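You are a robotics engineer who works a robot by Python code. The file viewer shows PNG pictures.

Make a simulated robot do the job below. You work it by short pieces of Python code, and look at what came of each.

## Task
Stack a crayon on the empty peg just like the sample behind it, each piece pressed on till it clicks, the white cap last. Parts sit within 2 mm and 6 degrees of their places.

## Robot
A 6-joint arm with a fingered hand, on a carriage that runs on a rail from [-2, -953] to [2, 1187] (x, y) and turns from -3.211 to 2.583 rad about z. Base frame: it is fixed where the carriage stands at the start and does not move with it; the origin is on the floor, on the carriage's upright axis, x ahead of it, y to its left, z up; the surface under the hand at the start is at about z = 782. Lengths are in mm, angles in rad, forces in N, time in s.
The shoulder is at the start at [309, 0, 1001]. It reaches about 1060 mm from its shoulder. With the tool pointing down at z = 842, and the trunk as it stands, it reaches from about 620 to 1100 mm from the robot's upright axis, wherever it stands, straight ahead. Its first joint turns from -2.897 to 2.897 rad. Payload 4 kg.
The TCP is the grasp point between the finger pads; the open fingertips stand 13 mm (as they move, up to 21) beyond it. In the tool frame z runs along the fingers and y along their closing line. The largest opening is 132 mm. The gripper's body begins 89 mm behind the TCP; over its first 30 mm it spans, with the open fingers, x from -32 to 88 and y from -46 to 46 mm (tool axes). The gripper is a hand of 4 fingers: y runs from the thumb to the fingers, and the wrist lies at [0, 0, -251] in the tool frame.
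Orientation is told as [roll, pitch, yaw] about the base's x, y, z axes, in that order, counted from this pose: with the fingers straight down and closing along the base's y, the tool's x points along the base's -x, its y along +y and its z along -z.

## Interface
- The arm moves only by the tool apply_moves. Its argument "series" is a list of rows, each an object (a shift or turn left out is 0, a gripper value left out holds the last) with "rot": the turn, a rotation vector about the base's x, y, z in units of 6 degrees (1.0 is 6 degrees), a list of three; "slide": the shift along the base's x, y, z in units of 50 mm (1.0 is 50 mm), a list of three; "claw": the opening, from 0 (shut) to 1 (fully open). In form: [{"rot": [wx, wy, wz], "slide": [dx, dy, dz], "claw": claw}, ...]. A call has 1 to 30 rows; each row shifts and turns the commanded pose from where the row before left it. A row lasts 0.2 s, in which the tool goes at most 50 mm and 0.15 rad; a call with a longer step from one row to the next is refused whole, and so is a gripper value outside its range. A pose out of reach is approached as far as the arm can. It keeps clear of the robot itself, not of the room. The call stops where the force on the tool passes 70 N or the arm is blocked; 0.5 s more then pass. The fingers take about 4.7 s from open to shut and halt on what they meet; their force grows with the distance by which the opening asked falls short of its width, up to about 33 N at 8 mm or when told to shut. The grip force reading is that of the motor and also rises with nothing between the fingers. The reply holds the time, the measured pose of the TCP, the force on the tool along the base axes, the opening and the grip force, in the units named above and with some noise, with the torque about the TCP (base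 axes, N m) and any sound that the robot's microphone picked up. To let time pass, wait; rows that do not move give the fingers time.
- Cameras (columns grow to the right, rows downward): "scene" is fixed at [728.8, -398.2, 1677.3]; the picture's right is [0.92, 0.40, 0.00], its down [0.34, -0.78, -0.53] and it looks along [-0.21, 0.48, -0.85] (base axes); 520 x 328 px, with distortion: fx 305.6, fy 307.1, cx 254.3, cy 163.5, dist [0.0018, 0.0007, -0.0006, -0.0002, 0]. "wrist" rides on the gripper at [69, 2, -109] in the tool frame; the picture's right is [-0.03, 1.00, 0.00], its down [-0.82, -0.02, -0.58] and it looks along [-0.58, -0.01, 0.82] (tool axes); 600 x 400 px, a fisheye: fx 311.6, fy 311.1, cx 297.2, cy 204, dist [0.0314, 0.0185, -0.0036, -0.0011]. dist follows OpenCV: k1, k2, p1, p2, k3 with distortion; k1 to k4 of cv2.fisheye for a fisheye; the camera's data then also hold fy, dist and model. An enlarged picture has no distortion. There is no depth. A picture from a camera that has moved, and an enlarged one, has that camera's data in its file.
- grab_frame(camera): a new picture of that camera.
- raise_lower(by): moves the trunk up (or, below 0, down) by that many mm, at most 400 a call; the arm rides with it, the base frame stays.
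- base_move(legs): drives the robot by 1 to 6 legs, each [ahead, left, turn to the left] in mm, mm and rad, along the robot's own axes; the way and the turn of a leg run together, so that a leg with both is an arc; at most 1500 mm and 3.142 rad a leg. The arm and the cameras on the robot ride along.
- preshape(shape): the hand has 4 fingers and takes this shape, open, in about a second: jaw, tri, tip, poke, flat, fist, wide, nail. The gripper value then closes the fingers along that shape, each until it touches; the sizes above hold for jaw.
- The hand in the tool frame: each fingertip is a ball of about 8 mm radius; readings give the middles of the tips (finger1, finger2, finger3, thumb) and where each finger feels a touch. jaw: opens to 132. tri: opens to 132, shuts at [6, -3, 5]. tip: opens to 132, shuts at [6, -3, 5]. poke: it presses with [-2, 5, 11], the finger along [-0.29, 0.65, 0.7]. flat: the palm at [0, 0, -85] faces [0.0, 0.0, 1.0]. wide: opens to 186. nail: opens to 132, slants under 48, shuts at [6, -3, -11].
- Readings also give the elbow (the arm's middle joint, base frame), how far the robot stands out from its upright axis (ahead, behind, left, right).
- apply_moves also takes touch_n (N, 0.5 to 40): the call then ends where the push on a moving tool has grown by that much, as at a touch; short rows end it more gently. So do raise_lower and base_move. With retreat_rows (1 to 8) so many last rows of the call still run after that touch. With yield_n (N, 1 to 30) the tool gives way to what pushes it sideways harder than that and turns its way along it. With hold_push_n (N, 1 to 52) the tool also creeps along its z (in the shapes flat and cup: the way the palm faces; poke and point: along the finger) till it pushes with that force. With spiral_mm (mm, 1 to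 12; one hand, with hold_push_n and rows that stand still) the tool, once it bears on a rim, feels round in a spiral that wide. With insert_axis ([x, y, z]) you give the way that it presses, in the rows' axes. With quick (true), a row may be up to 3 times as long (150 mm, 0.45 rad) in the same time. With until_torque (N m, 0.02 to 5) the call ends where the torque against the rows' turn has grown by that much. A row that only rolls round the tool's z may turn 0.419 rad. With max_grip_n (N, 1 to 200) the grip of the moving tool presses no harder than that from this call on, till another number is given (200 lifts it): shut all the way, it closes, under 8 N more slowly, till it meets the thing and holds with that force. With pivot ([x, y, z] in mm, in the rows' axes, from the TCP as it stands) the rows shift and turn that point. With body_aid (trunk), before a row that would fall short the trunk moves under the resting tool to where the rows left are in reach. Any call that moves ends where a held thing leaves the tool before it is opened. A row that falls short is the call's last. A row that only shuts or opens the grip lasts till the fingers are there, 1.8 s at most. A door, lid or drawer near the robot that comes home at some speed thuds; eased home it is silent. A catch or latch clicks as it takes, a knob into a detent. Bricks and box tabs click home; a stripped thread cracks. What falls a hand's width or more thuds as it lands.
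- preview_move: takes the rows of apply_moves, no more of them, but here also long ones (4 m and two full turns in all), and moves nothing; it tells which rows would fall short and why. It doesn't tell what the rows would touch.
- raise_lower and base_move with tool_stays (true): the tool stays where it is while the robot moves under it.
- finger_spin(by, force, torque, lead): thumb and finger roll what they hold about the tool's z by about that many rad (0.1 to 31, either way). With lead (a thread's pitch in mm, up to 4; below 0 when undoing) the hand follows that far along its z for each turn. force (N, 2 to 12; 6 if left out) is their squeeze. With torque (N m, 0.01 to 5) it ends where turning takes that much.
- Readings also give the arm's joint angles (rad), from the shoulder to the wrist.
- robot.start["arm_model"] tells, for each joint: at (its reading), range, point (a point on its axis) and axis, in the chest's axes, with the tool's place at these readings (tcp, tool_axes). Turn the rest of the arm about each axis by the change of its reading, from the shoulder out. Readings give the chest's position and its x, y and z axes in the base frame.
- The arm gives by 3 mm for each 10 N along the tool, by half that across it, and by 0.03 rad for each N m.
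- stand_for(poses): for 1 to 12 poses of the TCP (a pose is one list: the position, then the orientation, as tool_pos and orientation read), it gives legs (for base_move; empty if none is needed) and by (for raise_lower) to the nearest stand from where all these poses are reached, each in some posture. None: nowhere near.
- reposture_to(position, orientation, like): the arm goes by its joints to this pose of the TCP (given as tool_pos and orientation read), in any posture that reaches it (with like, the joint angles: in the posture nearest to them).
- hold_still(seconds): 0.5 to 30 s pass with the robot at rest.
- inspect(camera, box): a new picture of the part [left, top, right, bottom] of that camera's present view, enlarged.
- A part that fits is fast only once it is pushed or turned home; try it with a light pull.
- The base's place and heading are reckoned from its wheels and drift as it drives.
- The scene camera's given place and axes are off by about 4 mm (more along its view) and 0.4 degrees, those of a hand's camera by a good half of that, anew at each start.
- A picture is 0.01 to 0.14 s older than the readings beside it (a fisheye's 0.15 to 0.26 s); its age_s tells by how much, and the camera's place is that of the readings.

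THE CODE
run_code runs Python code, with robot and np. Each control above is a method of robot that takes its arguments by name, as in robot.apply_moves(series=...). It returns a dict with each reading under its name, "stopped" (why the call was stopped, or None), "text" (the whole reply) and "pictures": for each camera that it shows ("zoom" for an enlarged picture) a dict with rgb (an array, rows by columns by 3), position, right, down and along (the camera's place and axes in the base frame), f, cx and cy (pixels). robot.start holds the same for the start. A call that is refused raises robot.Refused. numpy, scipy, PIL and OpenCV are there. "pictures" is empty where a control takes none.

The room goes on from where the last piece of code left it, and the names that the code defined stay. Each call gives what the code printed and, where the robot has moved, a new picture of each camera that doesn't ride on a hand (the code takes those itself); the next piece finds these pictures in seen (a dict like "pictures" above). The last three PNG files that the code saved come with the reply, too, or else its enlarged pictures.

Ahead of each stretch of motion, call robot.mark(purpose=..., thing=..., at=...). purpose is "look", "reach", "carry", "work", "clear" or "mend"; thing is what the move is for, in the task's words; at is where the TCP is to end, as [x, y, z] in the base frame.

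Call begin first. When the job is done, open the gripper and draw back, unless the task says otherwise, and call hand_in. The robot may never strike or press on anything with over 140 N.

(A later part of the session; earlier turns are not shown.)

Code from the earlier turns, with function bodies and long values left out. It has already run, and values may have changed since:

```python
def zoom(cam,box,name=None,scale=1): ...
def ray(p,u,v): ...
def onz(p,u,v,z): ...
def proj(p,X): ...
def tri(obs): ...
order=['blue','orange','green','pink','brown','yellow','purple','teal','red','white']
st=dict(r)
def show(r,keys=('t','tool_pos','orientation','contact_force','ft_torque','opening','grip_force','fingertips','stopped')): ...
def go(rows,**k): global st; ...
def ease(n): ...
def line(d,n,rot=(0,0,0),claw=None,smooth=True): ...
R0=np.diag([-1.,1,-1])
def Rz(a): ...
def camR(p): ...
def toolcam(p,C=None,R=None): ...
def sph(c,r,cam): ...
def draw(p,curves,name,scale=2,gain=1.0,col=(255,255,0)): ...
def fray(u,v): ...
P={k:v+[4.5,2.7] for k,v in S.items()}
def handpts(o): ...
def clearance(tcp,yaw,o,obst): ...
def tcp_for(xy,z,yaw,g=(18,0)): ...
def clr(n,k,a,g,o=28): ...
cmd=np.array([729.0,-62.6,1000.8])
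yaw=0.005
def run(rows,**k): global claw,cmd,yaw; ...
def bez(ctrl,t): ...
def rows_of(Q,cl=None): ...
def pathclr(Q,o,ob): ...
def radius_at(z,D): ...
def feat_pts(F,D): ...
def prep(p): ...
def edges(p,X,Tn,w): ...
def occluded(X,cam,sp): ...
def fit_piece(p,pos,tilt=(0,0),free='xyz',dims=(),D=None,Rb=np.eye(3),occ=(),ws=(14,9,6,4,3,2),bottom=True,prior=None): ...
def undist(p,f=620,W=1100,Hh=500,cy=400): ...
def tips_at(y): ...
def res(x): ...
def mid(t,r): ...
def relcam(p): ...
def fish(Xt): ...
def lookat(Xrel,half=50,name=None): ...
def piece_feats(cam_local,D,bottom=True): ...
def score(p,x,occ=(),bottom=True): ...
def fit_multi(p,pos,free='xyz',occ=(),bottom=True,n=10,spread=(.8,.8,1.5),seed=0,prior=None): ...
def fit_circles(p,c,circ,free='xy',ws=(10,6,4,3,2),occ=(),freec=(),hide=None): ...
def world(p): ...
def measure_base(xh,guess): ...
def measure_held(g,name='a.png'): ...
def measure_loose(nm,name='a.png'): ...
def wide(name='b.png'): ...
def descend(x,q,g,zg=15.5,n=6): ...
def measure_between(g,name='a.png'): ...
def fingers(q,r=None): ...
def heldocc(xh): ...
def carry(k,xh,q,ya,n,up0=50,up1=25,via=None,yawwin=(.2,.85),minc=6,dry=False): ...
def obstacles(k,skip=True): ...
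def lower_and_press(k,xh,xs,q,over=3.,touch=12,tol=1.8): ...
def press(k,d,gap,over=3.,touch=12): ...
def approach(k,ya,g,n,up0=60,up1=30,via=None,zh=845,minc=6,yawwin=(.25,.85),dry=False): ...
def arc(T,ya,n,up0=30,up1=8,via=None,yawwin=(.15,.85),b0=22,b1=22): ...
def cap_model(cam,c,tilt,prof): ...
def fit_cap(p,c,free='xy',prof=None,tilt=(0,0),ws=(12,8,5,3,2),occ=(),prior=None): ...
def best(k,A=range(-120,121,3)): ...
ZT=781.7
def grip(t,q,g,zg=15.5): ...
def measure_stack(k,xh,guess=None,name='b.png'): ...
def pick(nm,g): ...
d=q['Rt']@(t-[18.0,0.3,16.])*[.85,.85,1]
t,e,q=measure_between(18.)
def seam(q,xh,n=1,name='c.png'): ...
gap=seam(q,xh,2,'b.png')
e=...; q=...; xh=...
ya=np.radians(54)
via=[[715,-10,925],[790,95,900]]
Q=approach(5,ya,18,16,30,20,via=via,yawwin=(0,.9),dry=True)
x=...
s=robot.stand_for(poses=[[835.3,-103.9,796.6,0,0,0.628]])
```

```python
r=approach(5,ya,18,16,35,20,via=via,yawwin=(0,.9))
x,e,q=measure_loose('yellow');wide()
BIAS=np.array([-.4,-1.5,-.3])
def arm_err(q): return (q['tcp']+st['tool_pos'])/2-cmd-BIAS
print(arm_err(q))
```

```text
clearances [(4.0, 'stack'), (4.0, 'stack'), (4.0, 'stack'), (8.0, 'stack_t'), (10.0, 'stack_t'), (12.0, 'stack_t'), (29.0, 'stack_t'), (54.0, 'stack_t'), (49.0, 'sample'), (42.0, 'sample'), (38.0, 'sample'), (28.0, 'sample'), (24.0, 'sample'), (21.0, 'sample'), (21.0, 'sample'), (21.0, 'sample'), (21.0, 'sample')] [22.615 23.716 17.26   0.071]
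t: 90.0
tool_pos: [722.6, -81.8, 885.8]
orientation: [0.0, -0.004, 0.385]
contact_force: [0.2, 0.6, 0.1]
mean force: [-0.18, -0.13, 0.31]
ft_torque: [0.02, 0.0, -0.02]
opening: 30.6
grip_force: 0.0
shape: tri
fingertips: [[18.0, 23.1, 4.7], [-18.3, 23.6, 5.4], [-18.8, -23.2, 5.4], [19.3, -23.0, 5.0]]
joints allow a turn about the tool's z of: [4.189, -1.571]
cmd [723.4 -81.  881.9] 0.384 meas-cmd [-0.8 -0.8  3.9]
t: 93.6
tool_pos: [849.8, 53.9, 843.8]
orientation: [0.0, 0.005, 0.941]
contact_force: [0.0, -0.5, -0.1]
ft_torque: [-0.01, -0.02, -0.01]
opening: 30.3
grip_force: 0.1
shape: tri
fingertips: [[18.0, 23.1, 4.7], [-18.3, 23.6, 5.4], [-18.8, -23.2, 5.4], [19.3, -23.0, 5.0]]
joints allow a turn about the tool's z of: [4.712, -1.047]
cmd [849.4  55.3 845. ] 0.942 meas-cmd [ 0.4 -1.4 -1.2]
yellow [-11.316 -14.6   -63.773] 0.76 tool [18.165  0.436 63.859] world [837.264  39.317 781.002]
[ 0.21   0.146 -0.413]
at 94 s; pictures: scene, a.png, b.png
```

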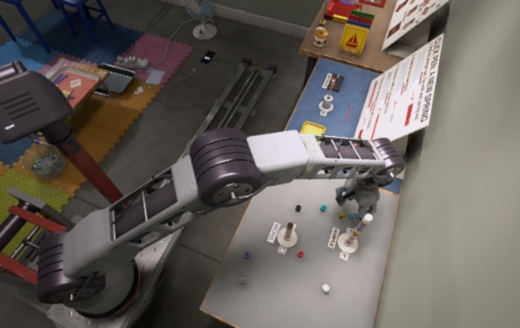

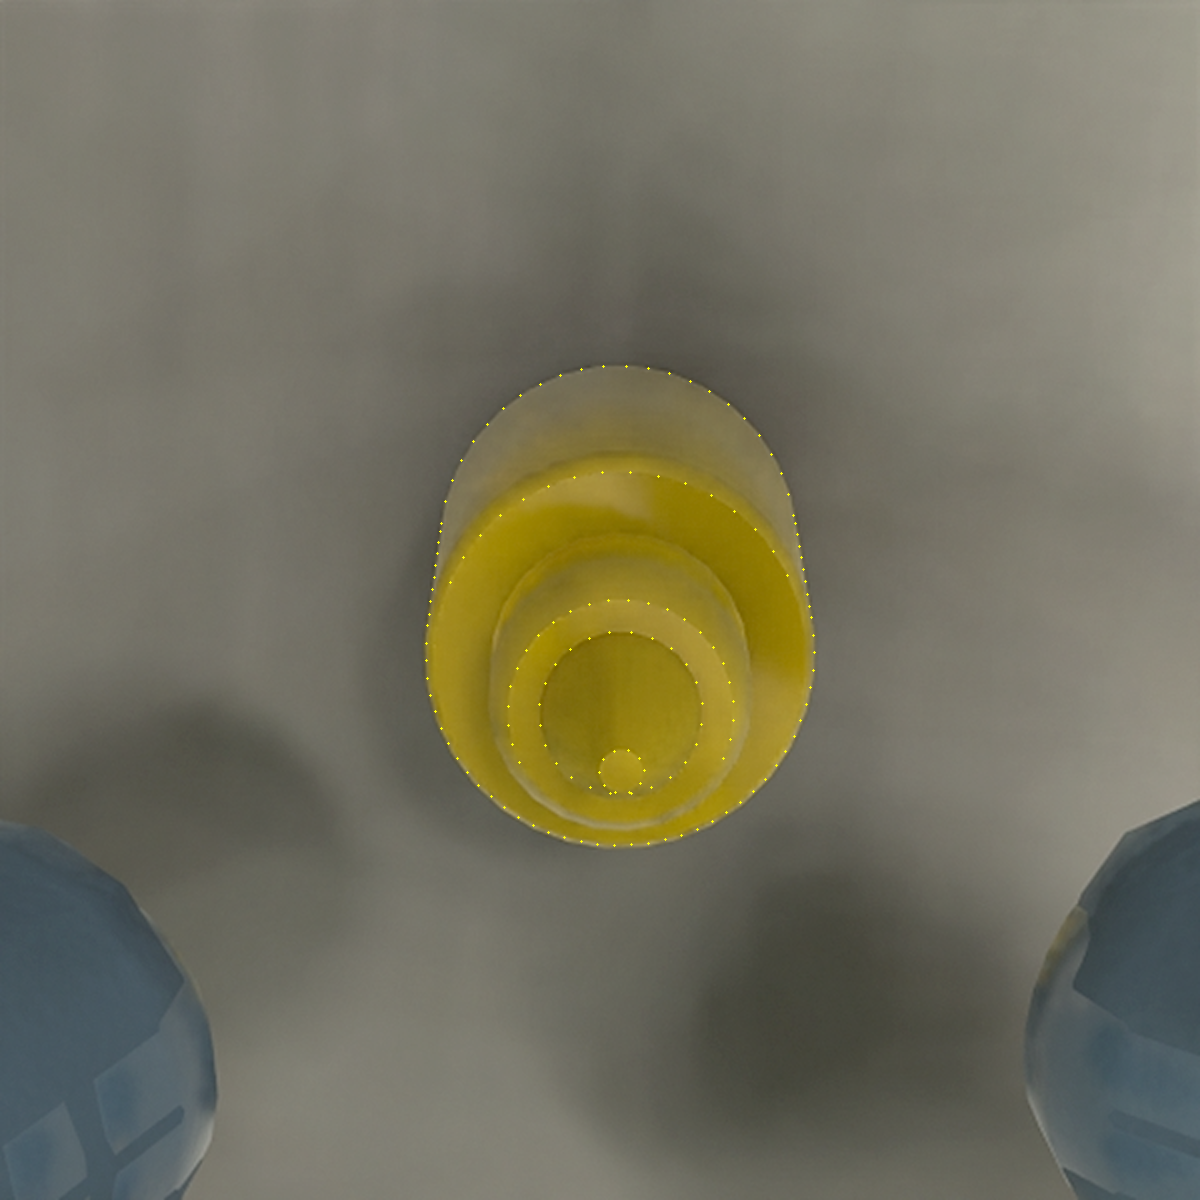

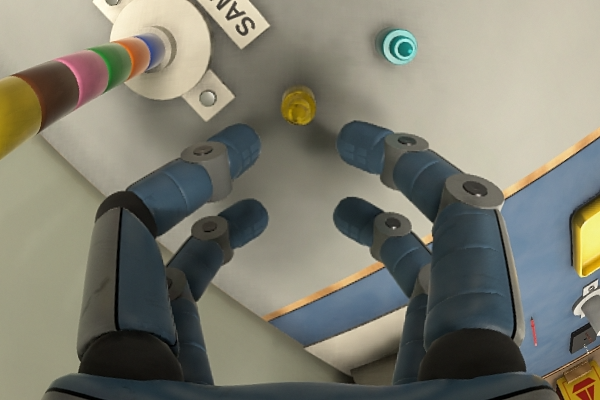

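```python
def descend(x,q,g,zg=15.3,n=6):
    d=x[:3]-q['Rt']@np.array([g,0.3,zg]);d[:2]+=.35*arm_err(q)[:2];print('d',d);assert np.hypot(*d[:2])<6 and -55<d[2]<-25
    return run(rows_of(bez([[0,0,0,0],[d[0],d[1],d[2]*.2,0],[d[0],d[1],d[2]*.5,0],[*d,0]],ease(n))))
G=18.1
def close_if_centred(t,e):
    if e>.55 and abs(t[0]-G)<.55 and abs(t[1]-.3)<1.6 and t[2]<18.5:
        run([{'claw':0.},{}],max_grip_n=7);return measure_held([t[0],.3,t[2]-.5],'c.png')
    print('NOT CLOSED');return None,0,q
r=descend(x,q,G)
t,e,q=measure_between(G)
xh,e,q=close_if_centred(t,e)
```

```text
d [ -0.244  -0.081 -48.558]
t: 95.1
tool_pos: [848.1, 52.7, 797.7]
orientation: [0.0, 0.005, 0.941]
contact_force: [0.1, 0.3, 0.0]
ft_torque: [0.03, 0.01, 0.05]
opening: 30.3
grip_force: 0.0
shape: tri
fingertips: [[18.0, 23.1, 4.7], [-18.3, 23.6, 5.4], [-18.8, -23.2, 5.4], [19.3, -23.0, 5.0]]
joints allow a turn about the tool's z of: [4.712, -1.047]
cmd [849.1  55.2 796.4] 0.942 meas-cmd [-1.  -2.5  1.3]
between [16.014  0.904 15.643] 0.8
NOT CLOSED
at 95 s; pictures: scene, a.png
```

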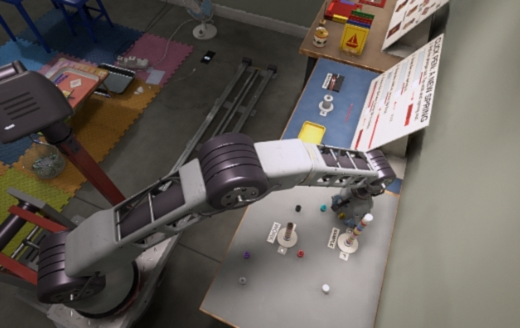

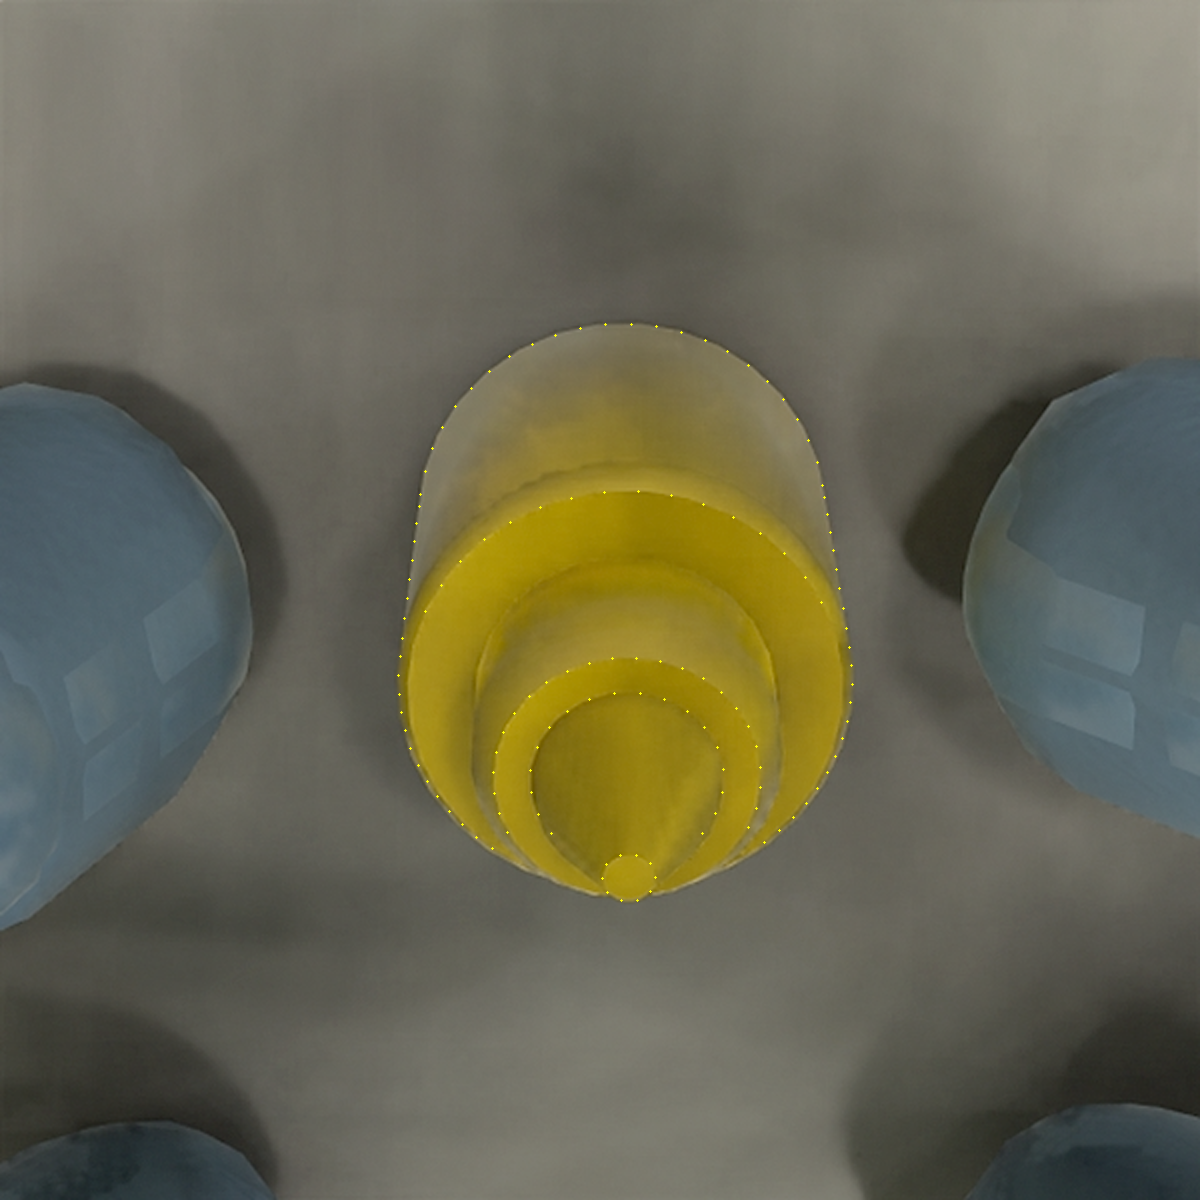

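```python
G=18.3
def settle(t,q,gain=.8):
    dt=t-[G,.3,15.3];d=q['Rt']@(dt*[gain,.5,.7*(dt[2]>1.2)])
    run(line(d,2,claw=24/132));return measure_between(G)
t,e,q=settle(t,q)
xh,e,q=close_if_centred(t,e)
```

```text
t: 96.1
tool_pos: [848.4, 54.5, 798.6]
orientation: [0.0, 0.005, 0.941]
contact_force: [0.0, -0.2, -0.2]
ft_torque: [-0.01, -0.01, -0.02]
opening: 23.0
grip_force: 0.1
shape: tri
fingertips: [[17.8, 19.2, 6.1], [-17.8, 19.9, 6.0], [-17.7, -19.5, 5.0], [18.5, -20.0, 5.6]]
joints allow a turn about the tool's z of: [4.712, -1.047]
cmd [850.   56.8 796.4] 0.942 meas-cmd [-1.6 -2.3  2.2]
between [18.2    0.651 15.12 ] 0.75
t: 98.0
tool_pos: [848.5, 54.4, 798.6]
orientation: [0.0, 0.005, 0.941]
contact_force: [-0.6, -0.2, -0.8]
mean force: [0.08, -0.11, 0.03]
ft_torque: [-0.01, -0.04, -0.05]
opening: 8.6
grip_force: 6.2
shape: tri
fingertips: [[18.2, 14.3, 4.3], [-18.6, 6.5, 4.1], [-18.3, -5.8, 3.9], [19.0, -14.2, 5.6]]
touch: [[18.8, 9.2, 4.7], -, -, [19.7, -9.3, 5.0]]
joints allow a turn about the tool's z of: [4.712, -1.047]
cmd [850.   56.8 796.4] 0.942 meas-cmd [-1.5 -2.4  2.2]
held [-11.562 -15.193 -14.612   0.008   0.01 ] 0.78 [19.008  0.38  14.716]
at 98 s; pictures: scene, a.png, c.png
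```

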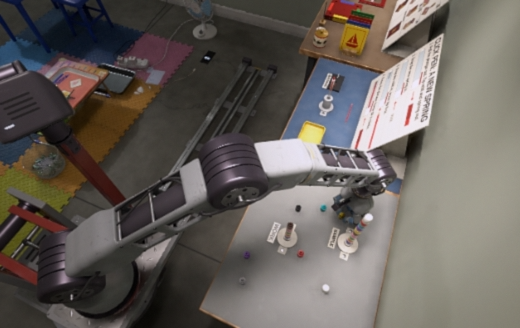

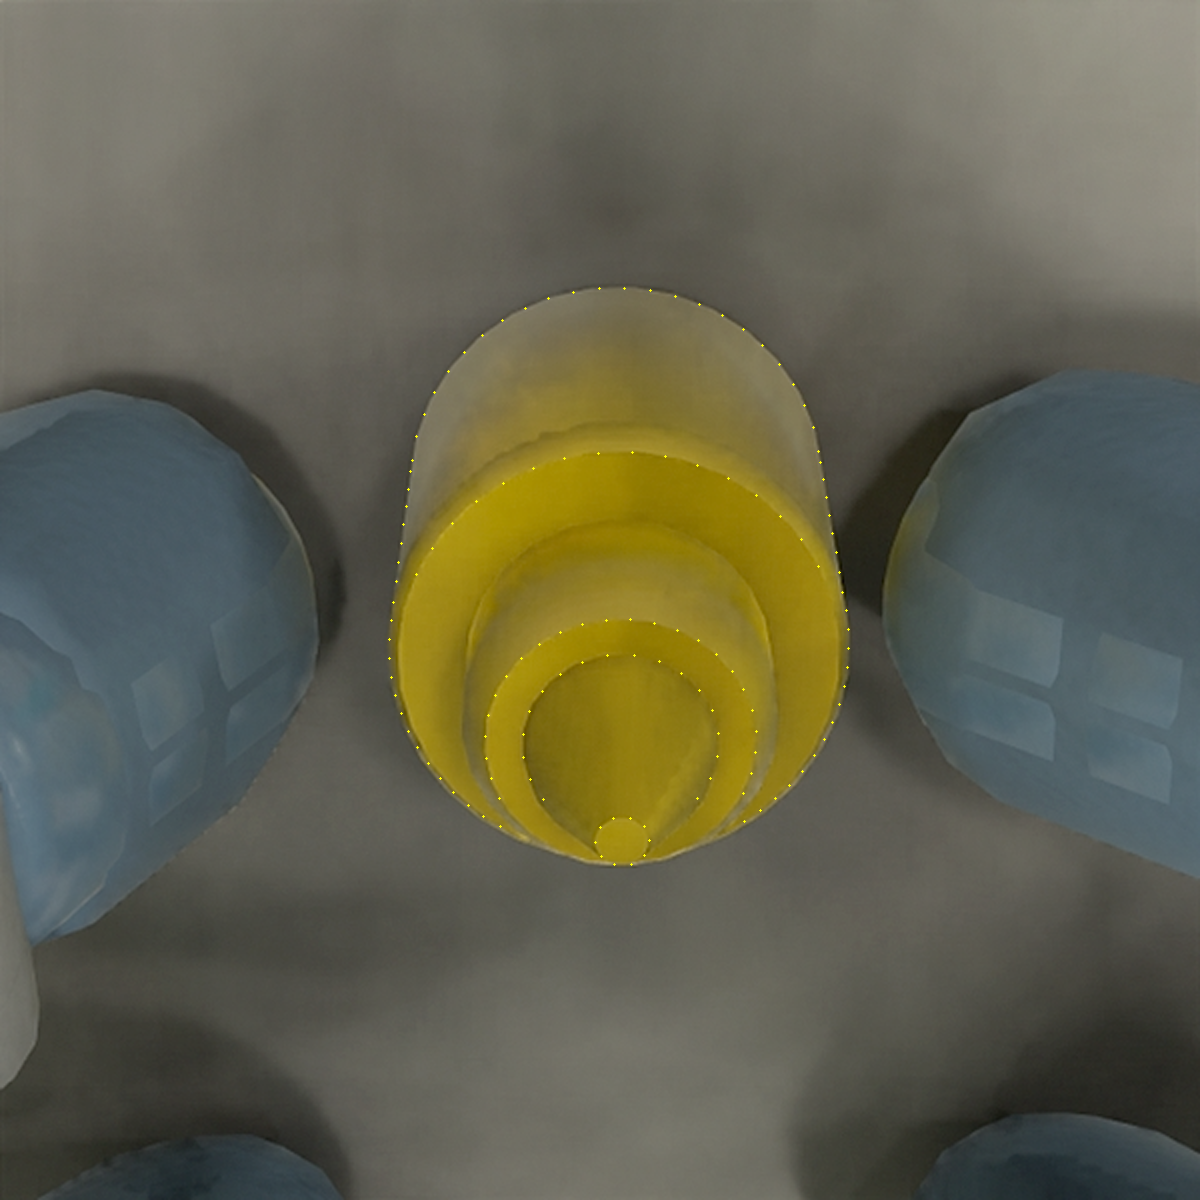

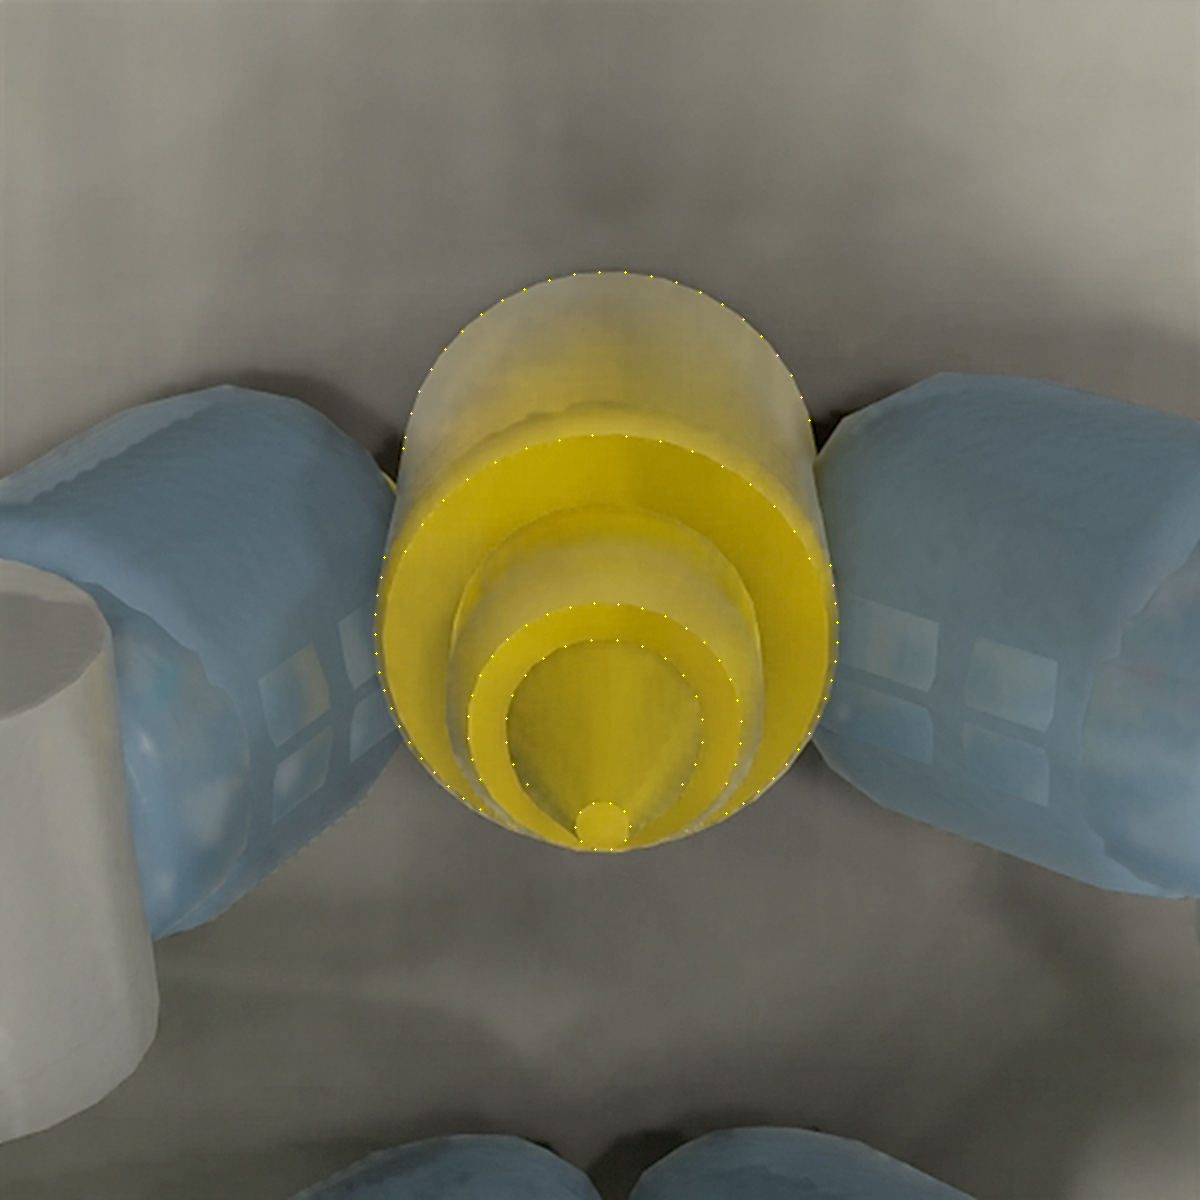

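```python
G=18.0
def lower(k,xh,xs,q):
    d=np.r_[xs[:2]-xh[:2]+.35*arm_err(q)[:2],-(xh[2]-xs[2]-18-10.5)];assert np.hypot(*d[:2])<5
    run(rows_of(bez([[0,0,0,0],[d[0],d[1],d[2]*.3,0],[*d,0]],ease(3))))
    xh,e,q=measure_held(q['Rt'].T@xh[:3]);xs,e2=measure_stack(k,xh,xs[:3]-d)
    return xh,xs,q,min(e,e2)
def set_and_press(k,xh,xs,q,over=3.2):
    d=(xs[:2]-xh[:2])*.85;gap=xh[2]-xs[2]-18
    assert np.hypot(*d)<1.8 and np.hypot(*xh[3:5])<.12 and 7<gap<14
    robot.mark(purpose="work",thing=order[k]+(" piece" if k<9 else " cap"),at=[float(cmd[0]+d[0]),float(cmd[1]+d[1]),float(cmd[2]-gap)])
    r=run(line([d[0],d[1],-1.5],1)+line([0,0,-(gap-1.5-3.5)],2,smooth=False),touch_n=5)
    g0=q['Rt'].T@xh[:3];xh,e,q=measure_held(g0);xs,e2=measure_stack(k,xh,xs[:3]-[*d,0]);gap=xh[2]-xs[2]-18
    if r['stopped'] or e<.55 or gap>5.8 or np.hypot(*xh[3:5])>.12 or abs((q['Rt'].T@xh[:3])[0]-18)>2.8:
        print('NOT PRESSED');return xh,xs,q
    r=run([{},{}]+line([0,0,-(np.clip(gap,2.5,5.5)+over+.6)],4,smooth=False),touch_n=10,max_grip_n=12)
    xh,e,q=measure_held(q['Rt'].T@xh[:3]-[0,0,1.5]);seam(q,xh,2);print('piece world',xh[:3]+(q['tcp']+st['tool_pos'])/2,'wanted z',ZT+18*(k+1))
    return xh,xs,q
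P['peg']=np.array([706.0,-89.7])
r=carry(5,xh,q,np.radians(54),17,60,7,via=[[790,95,935],[715,-10,950]],yawwin=(0,1),minc=6)
xh,e,q=measure_held(q['Rt'].T@xh[:3]);xs,e2=measure_stack(5,xh)
if e>.55 and e2>.55:
    xh,xs,q,e=lower(5,xh,xs,q)
    if e>.55: xh,xs,q=set_and_press(5,xh,xs,q)
```

```text
clearances [(23.0, 'teal'), (24.0, 'teal'), (26.0, 'sample'), (26.0, 'sample'), (26.0, 'sample'), (26.0, 'sample'), (28.0, 'sample'), (32.0, 'sample'), (39.0, 'sample'), (49.0, 'sample'), (54.0, 'sample'), (61.0, 'sample'), (52.0, 'stack_t'), (36.0, 'stack_t'), (26.0, 'stack_t'), (19.0, 'stack_t'), (11.0, 'stack_t'), (9.0, 'stack_t')] [23.511 21.676 24.493  0.   ]
piece: distance from stack axis, height over its tip [[187.0, -122.0], [187.0, -119.0], [187.0, -110.0], [187.0, -95.0], [187.0, -77.0], [187.0, -54.0], [184.0, -30.0], [176.0, -7.0], [157.0, 8.0], [133.0, 17.0], [107.0, 22.0], [81.0, 25.0], [56.0, 26.0], [34.0, 26.0], [15.0, 24.0], [3.0, 17.0], [1.0, 9.0], [1.0, 5.0]]
t: 101.8
tool_pos: [715.6, -77.5, 924.8]
orientation: [0.0, 0.005, 0.941]
contact_force: [-0.7, -0.3, -1.1]
ft_torque: [-0.03, 0.0, -0.01]
opening: 8.3
grip_force: 7.1
shape: tri
fingertips: [[18.2, 14.3, 4.3], [-18.4, 4.4, 3.4], [-18.3, -5.8, 3.9], [19.0, -14.2, 5.6]]
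touch: [[18.3, 8.5, 4.5], -, -, [18.4, -9.7, 5.1]]
joints allow a turn about the tool's z of: [4.712, -1.047]
cmd [717.8 -73.3 924.1] 0.942 meas-cmd [-2.2 -4.2  0.7]
held [-11.648 -15.29  -14.849   0.011   0.012] 0.72 [19.133  0.341 14.959]
stack [-10.825 -11.154 -53.439] 0.86 52 world [705.587 -88.492 871.465] | err [0.823 4.136] to seat 20.59
t: 102.9
tool_pos: [717.4, -72.5, 913.9]
orientation: [0.0, 0.005, 0.941]
contact_force: [-0.1, 0.0, 0.2]
ft_torque: [-0.03, 0.0, 0.02]
opening: 8.3
grip_force: 6.6
shape: tri
fingertips: [[18.2, 14.3, 4.3], [-18.4, 4.4, 3.4], [-18.3, -5.8, 3.9], [19.0, -14.2, 5.6]]
touch: [[18.6, 8.4, 4.5], -, -, [19.4, -9.2, 5.2]]
joints allow a turn about the tool's z of: [4.712, -1.047]
cmd [718.3 -70.1 914. ] 0.942 meas-cmd [-0.9 -2.4 -0.1]
held [-11.637 -15.284 -14.825   0.011   0.011] 0.75 [19.144  0.34  14.905]
stack [-11.551 -15.538 -42.031] 0.76 56 world [706.651 -88.201 872.525] | err [ 0.086 -0.254] to seat 9.21
t: 104.0
tool_pos: [716.1, -70.9, 908.4]
orientation: [0.0, 0.005, 0.941]
contact_force: [-0.3, -1.0, -0.6]
ft_torque: [-0.02, -0.02, 0.0]
opening: 8.1
grip_force: 7.0
shape: tri
fingertips: [[18.2, 14.3, 4.3], [-18.4, 4.4, 3.4], [-18.3, -5.8, 3.9], [19.0, -14.2, 5.6]]
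touch: [[18.1, 7.9, 4.6], -, -, [20.3, -9.0, 4.8]]
joints allow a turn about the tool's z of: [4.712, -1.047]
cmd [718.3 -70.3 908.3] 0.942 meas-cmd [-2.2 -0.6  0.1]
held [-11.892 -15.902 -14.682  -0.035   0.04 ] 0.76 [19.754  0.217 14.819]
stack [-11.846 -16.472 -35.648] 0.62 50 world [704.781 -88.014 873.216] | err [ 0.047 -0.57 ] to seat 2.97
t: 105.7
tool_pos: [717.1, -70.3, 901.1]
orientation: [0.0, 0.007, 0.941]
contact_force: [0.8, -0.5, 5.0]
ft_torque: [-0.09, 0.04, -0.01]
opening: 8.3
grip_force: 12.1
shape: tri
fingertips: [[17.4, 13.5, 5.1], [-18.4, 4.4, 3.4], [-18.3, -5.8, 3.9], [19.0, -12.9, 5.2]]
touch: [[19.5, 8.4, 5.2], -, -, [19.8, -8.2, 5.6]]
joints allow a turn about the tool's z of: [4.712, -1.047]
heard: snap
cmd [718.3 -70.3 901.6] 0.942 meas-cmd [-1.2 -0.  -0.5]
held [-12.31  -17.515 -11.92    0.01   -0.019] 0.74 [21.32  -0.372 12.071]
bottoms of the pieces below, from this one: [-16.762 -33.195] 0.58
piece world [704.472 -88.806 889.591] wanted z 889.7
at 106 s; pictures: scene, b.png, a.png, c.png
```

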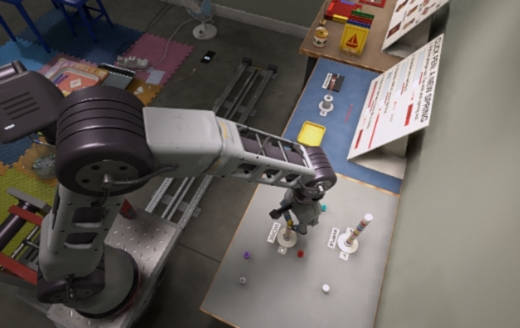

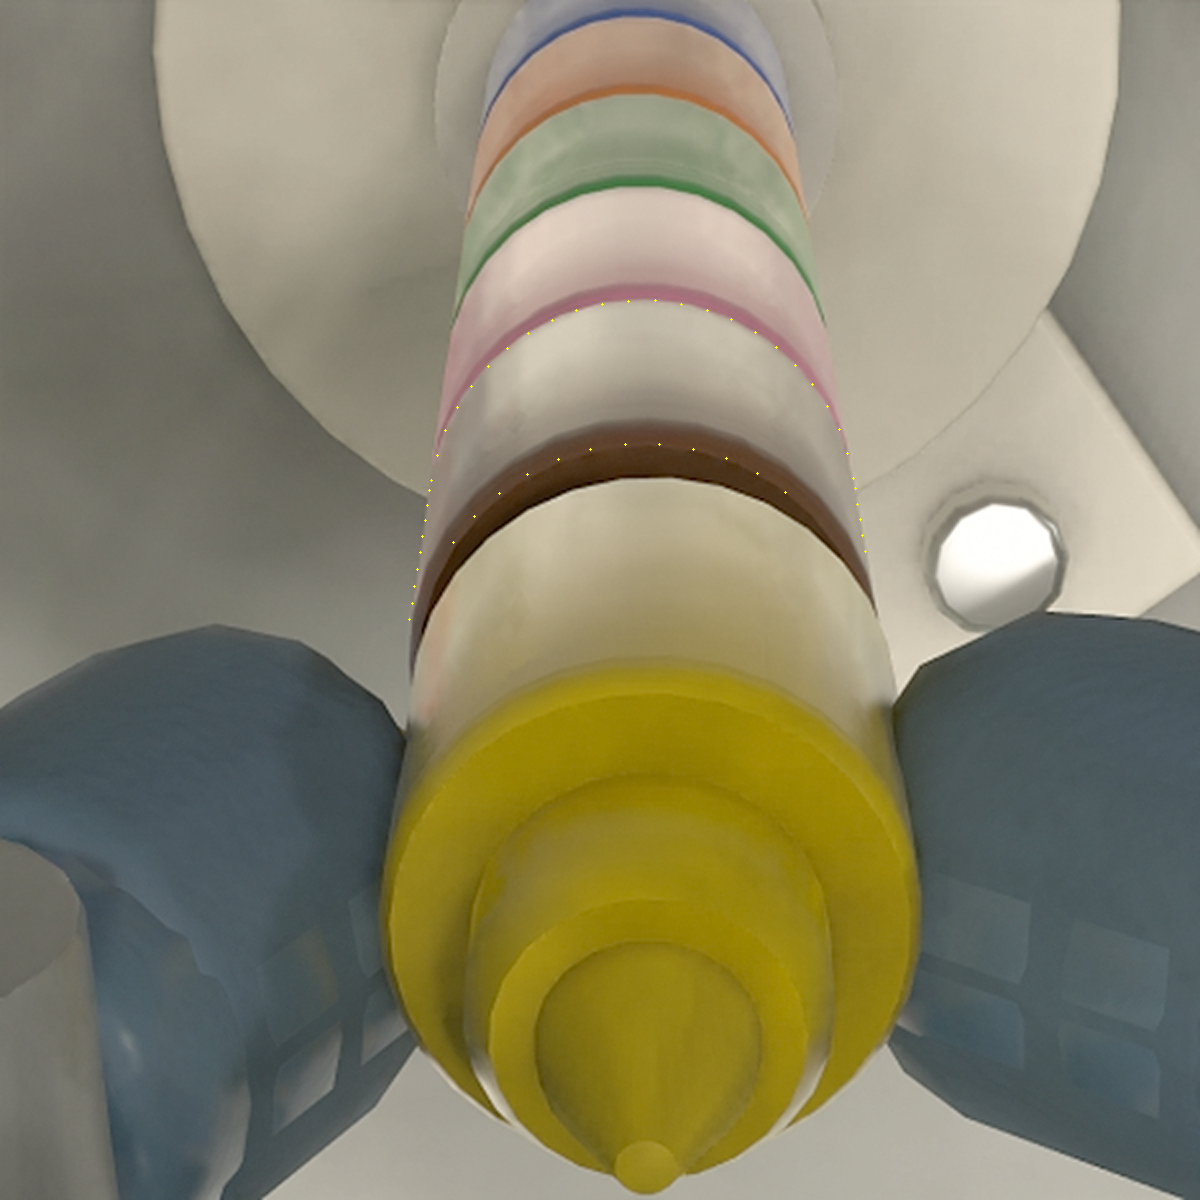

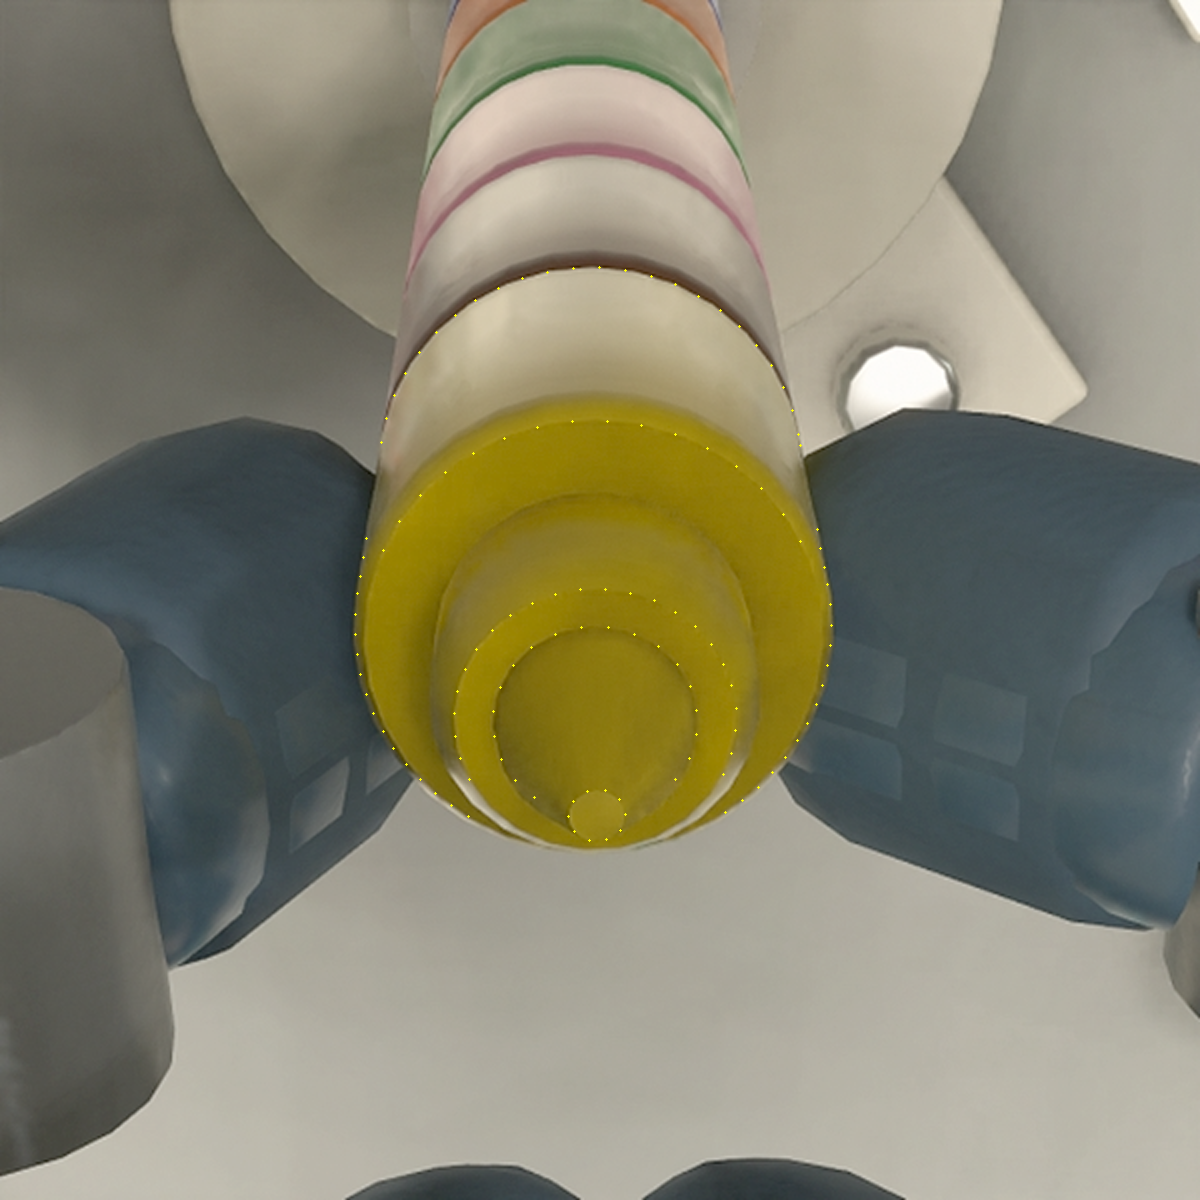

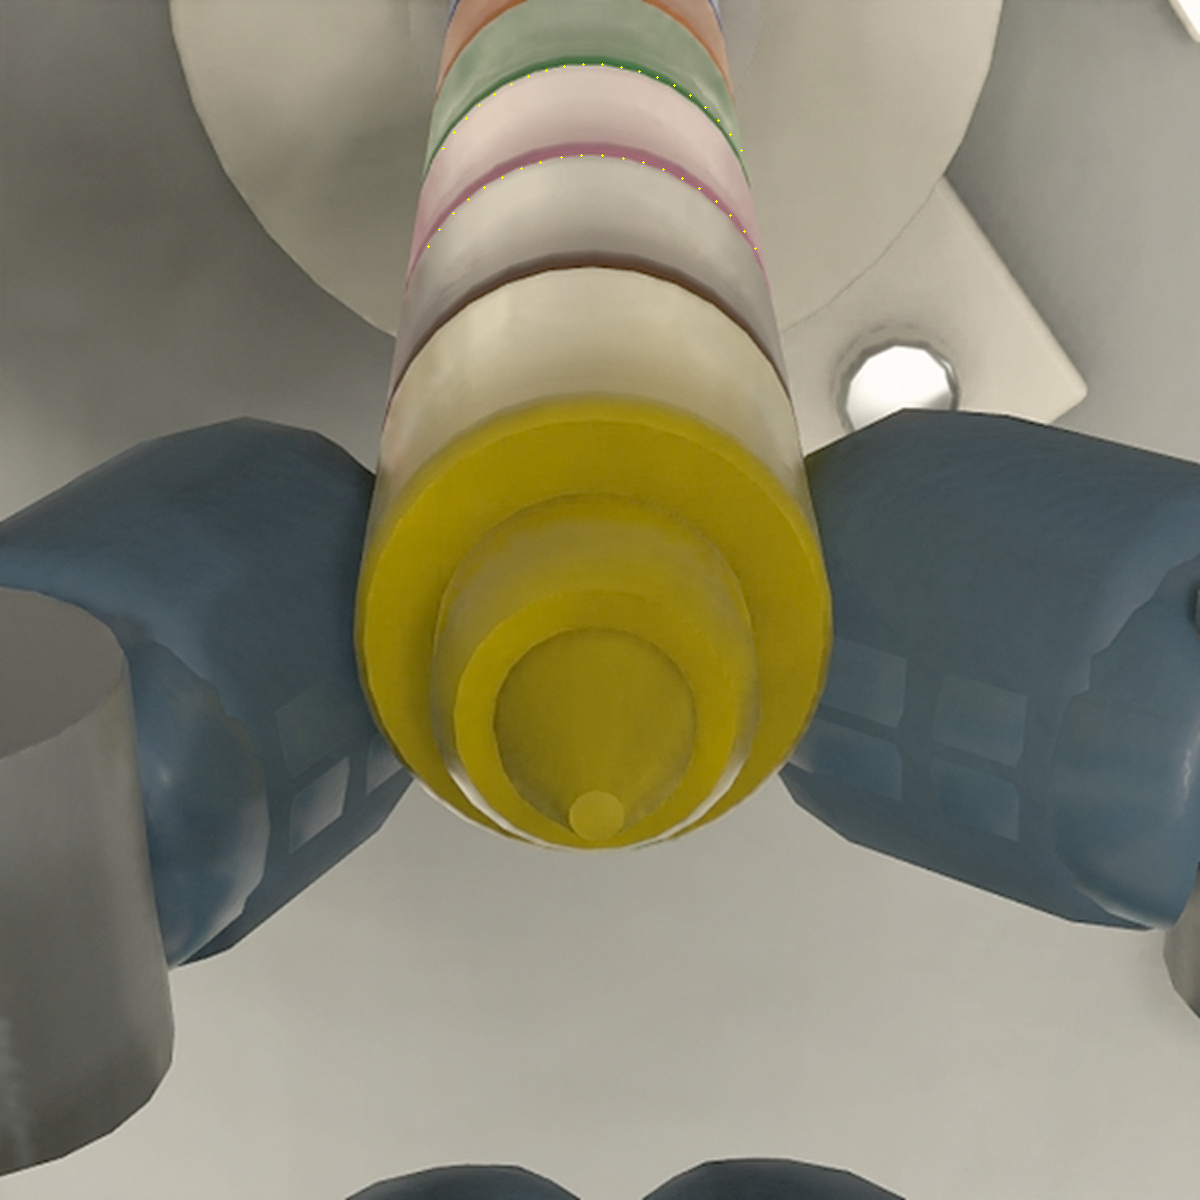

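```python
r=approach(6,np.radians(54),18,13,33,45,yawwin=(0,1))
x,e,q=measure_loose('purple');wide()
def check_stack(k,name='c.png'):
    "k pieces: heights of their seams and lean of the stack"
    u0_,v0_=fish((Rz(yaw)@R0).T@(np.r_[P['peg'],ZT+8]-cmd));u1_,v1_=fish((Rz(yaw)@R0).T@(np.r_[P['peg'],ZT+18*k+36]-cmd))
    h=max(abs(v1_-v0_),abs(u1_-u0_))/2+25;u=np.clip((u0_+u1_)/2,h,600-h);v=np.clip((v0_+v1_)/2,h,400-h)
    qq=relcam(zoom('wrist',[int(u-h),int(v-h),int(u+h),int(v+h)]));c=np.r_[P['peg'],ZT]-qq['tcp']
    circ=[(9,18*(i+1)+.35,1.2) for i in range(k)]
    x,X,e=fit_circles(qq,c,circ,free='xyz',ws=(6,4,3,2),occ=fingers(qq));x2,X,e=fit_circles(qq,x[:3],circ,free='',freec=[(i,1) for i in range(k)],ws=(3,2),occ=fingers(qq))
    print('stack base',x[:3]+qq['tcp'],'seams',x2[3:]-.35,e);draw(qq,[X],name,gain=1.3);return qq
check_stack(6);
```

```text
clearances [(4.0, 'stack'), (4.0, 'stack'), (4.0, 'stack'), (9.0, 'stack_t'), (16.0, 'stack_t'), (11.0, 'stack_t'), (20.0, 'stack_t'), (41.0, 'stack'), (60.0, 'stack'), (72.0, 'purple_t'), (51.0, 'purple_t'), (35.0, 'purple_t'), (25.0, 'purple_t'), (22.0, 'purple_t')] [17.787 19.488 21.418  0.   ]
t: 108.1
tool_pos: [717.3, -70.2, 901.4]
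orientation: [0.0, 0.007, 0.941]
contact_force: [0.0, 0.0, -0.5]
mean force: [0.55, 0.35, 0.49]
ft_torque: [-0.03, 0.01, 0.03]
opening: 28.5
grip_force: 0.1
shape: tri
fingertips: [[17.3, 22.2, 5.0], [-17.8, 23.0, 6.0], [-18.4, -23.7, 4.9], [18.9, -21.9, 5.7]]
joints allow a turn about the tool's z of: [4.712, -1.047]
cmd [718.3 -70.3 901.6] 0.942 meas-cmd [-1.   0.1 -0.2]
t: 111.1
tool_pos: [629.3, -170.2, 845.2]
orientation: [0.0, 0.001, 0.941]
contact_force: [-0.4, -0.3, 0.2]
ft_torque: [-0.01, -0.03, 0.01]
opening: 27.5
grip_force: 0.2
shape: tri
fingertips: [[17.3, 22.2, 5.0], [-18.0, 22.0, 4.6], [-17.8, -22.0, 4.7], [18.9, -21.9, 5.7]]
joints allow a turn about the tool's z of: [4.887, -1.047]
cmd [ 628.6 -168.6  845. ] 0.942 meas-cmd [ 0.7 -1.6  0.2]
purple [-13.05  -13.982 -63.31 ] 0.77 tool [18.874  2.252 63.346] world [ 617.15  -183.335  782.262]
stack base [706.097 -88.478 782.408] seams [ 17.928  36.008  54.061  71.952  90.016 108.052] 0.21
at 111 s; pictures: scene, a.png, b.png, c.png
```

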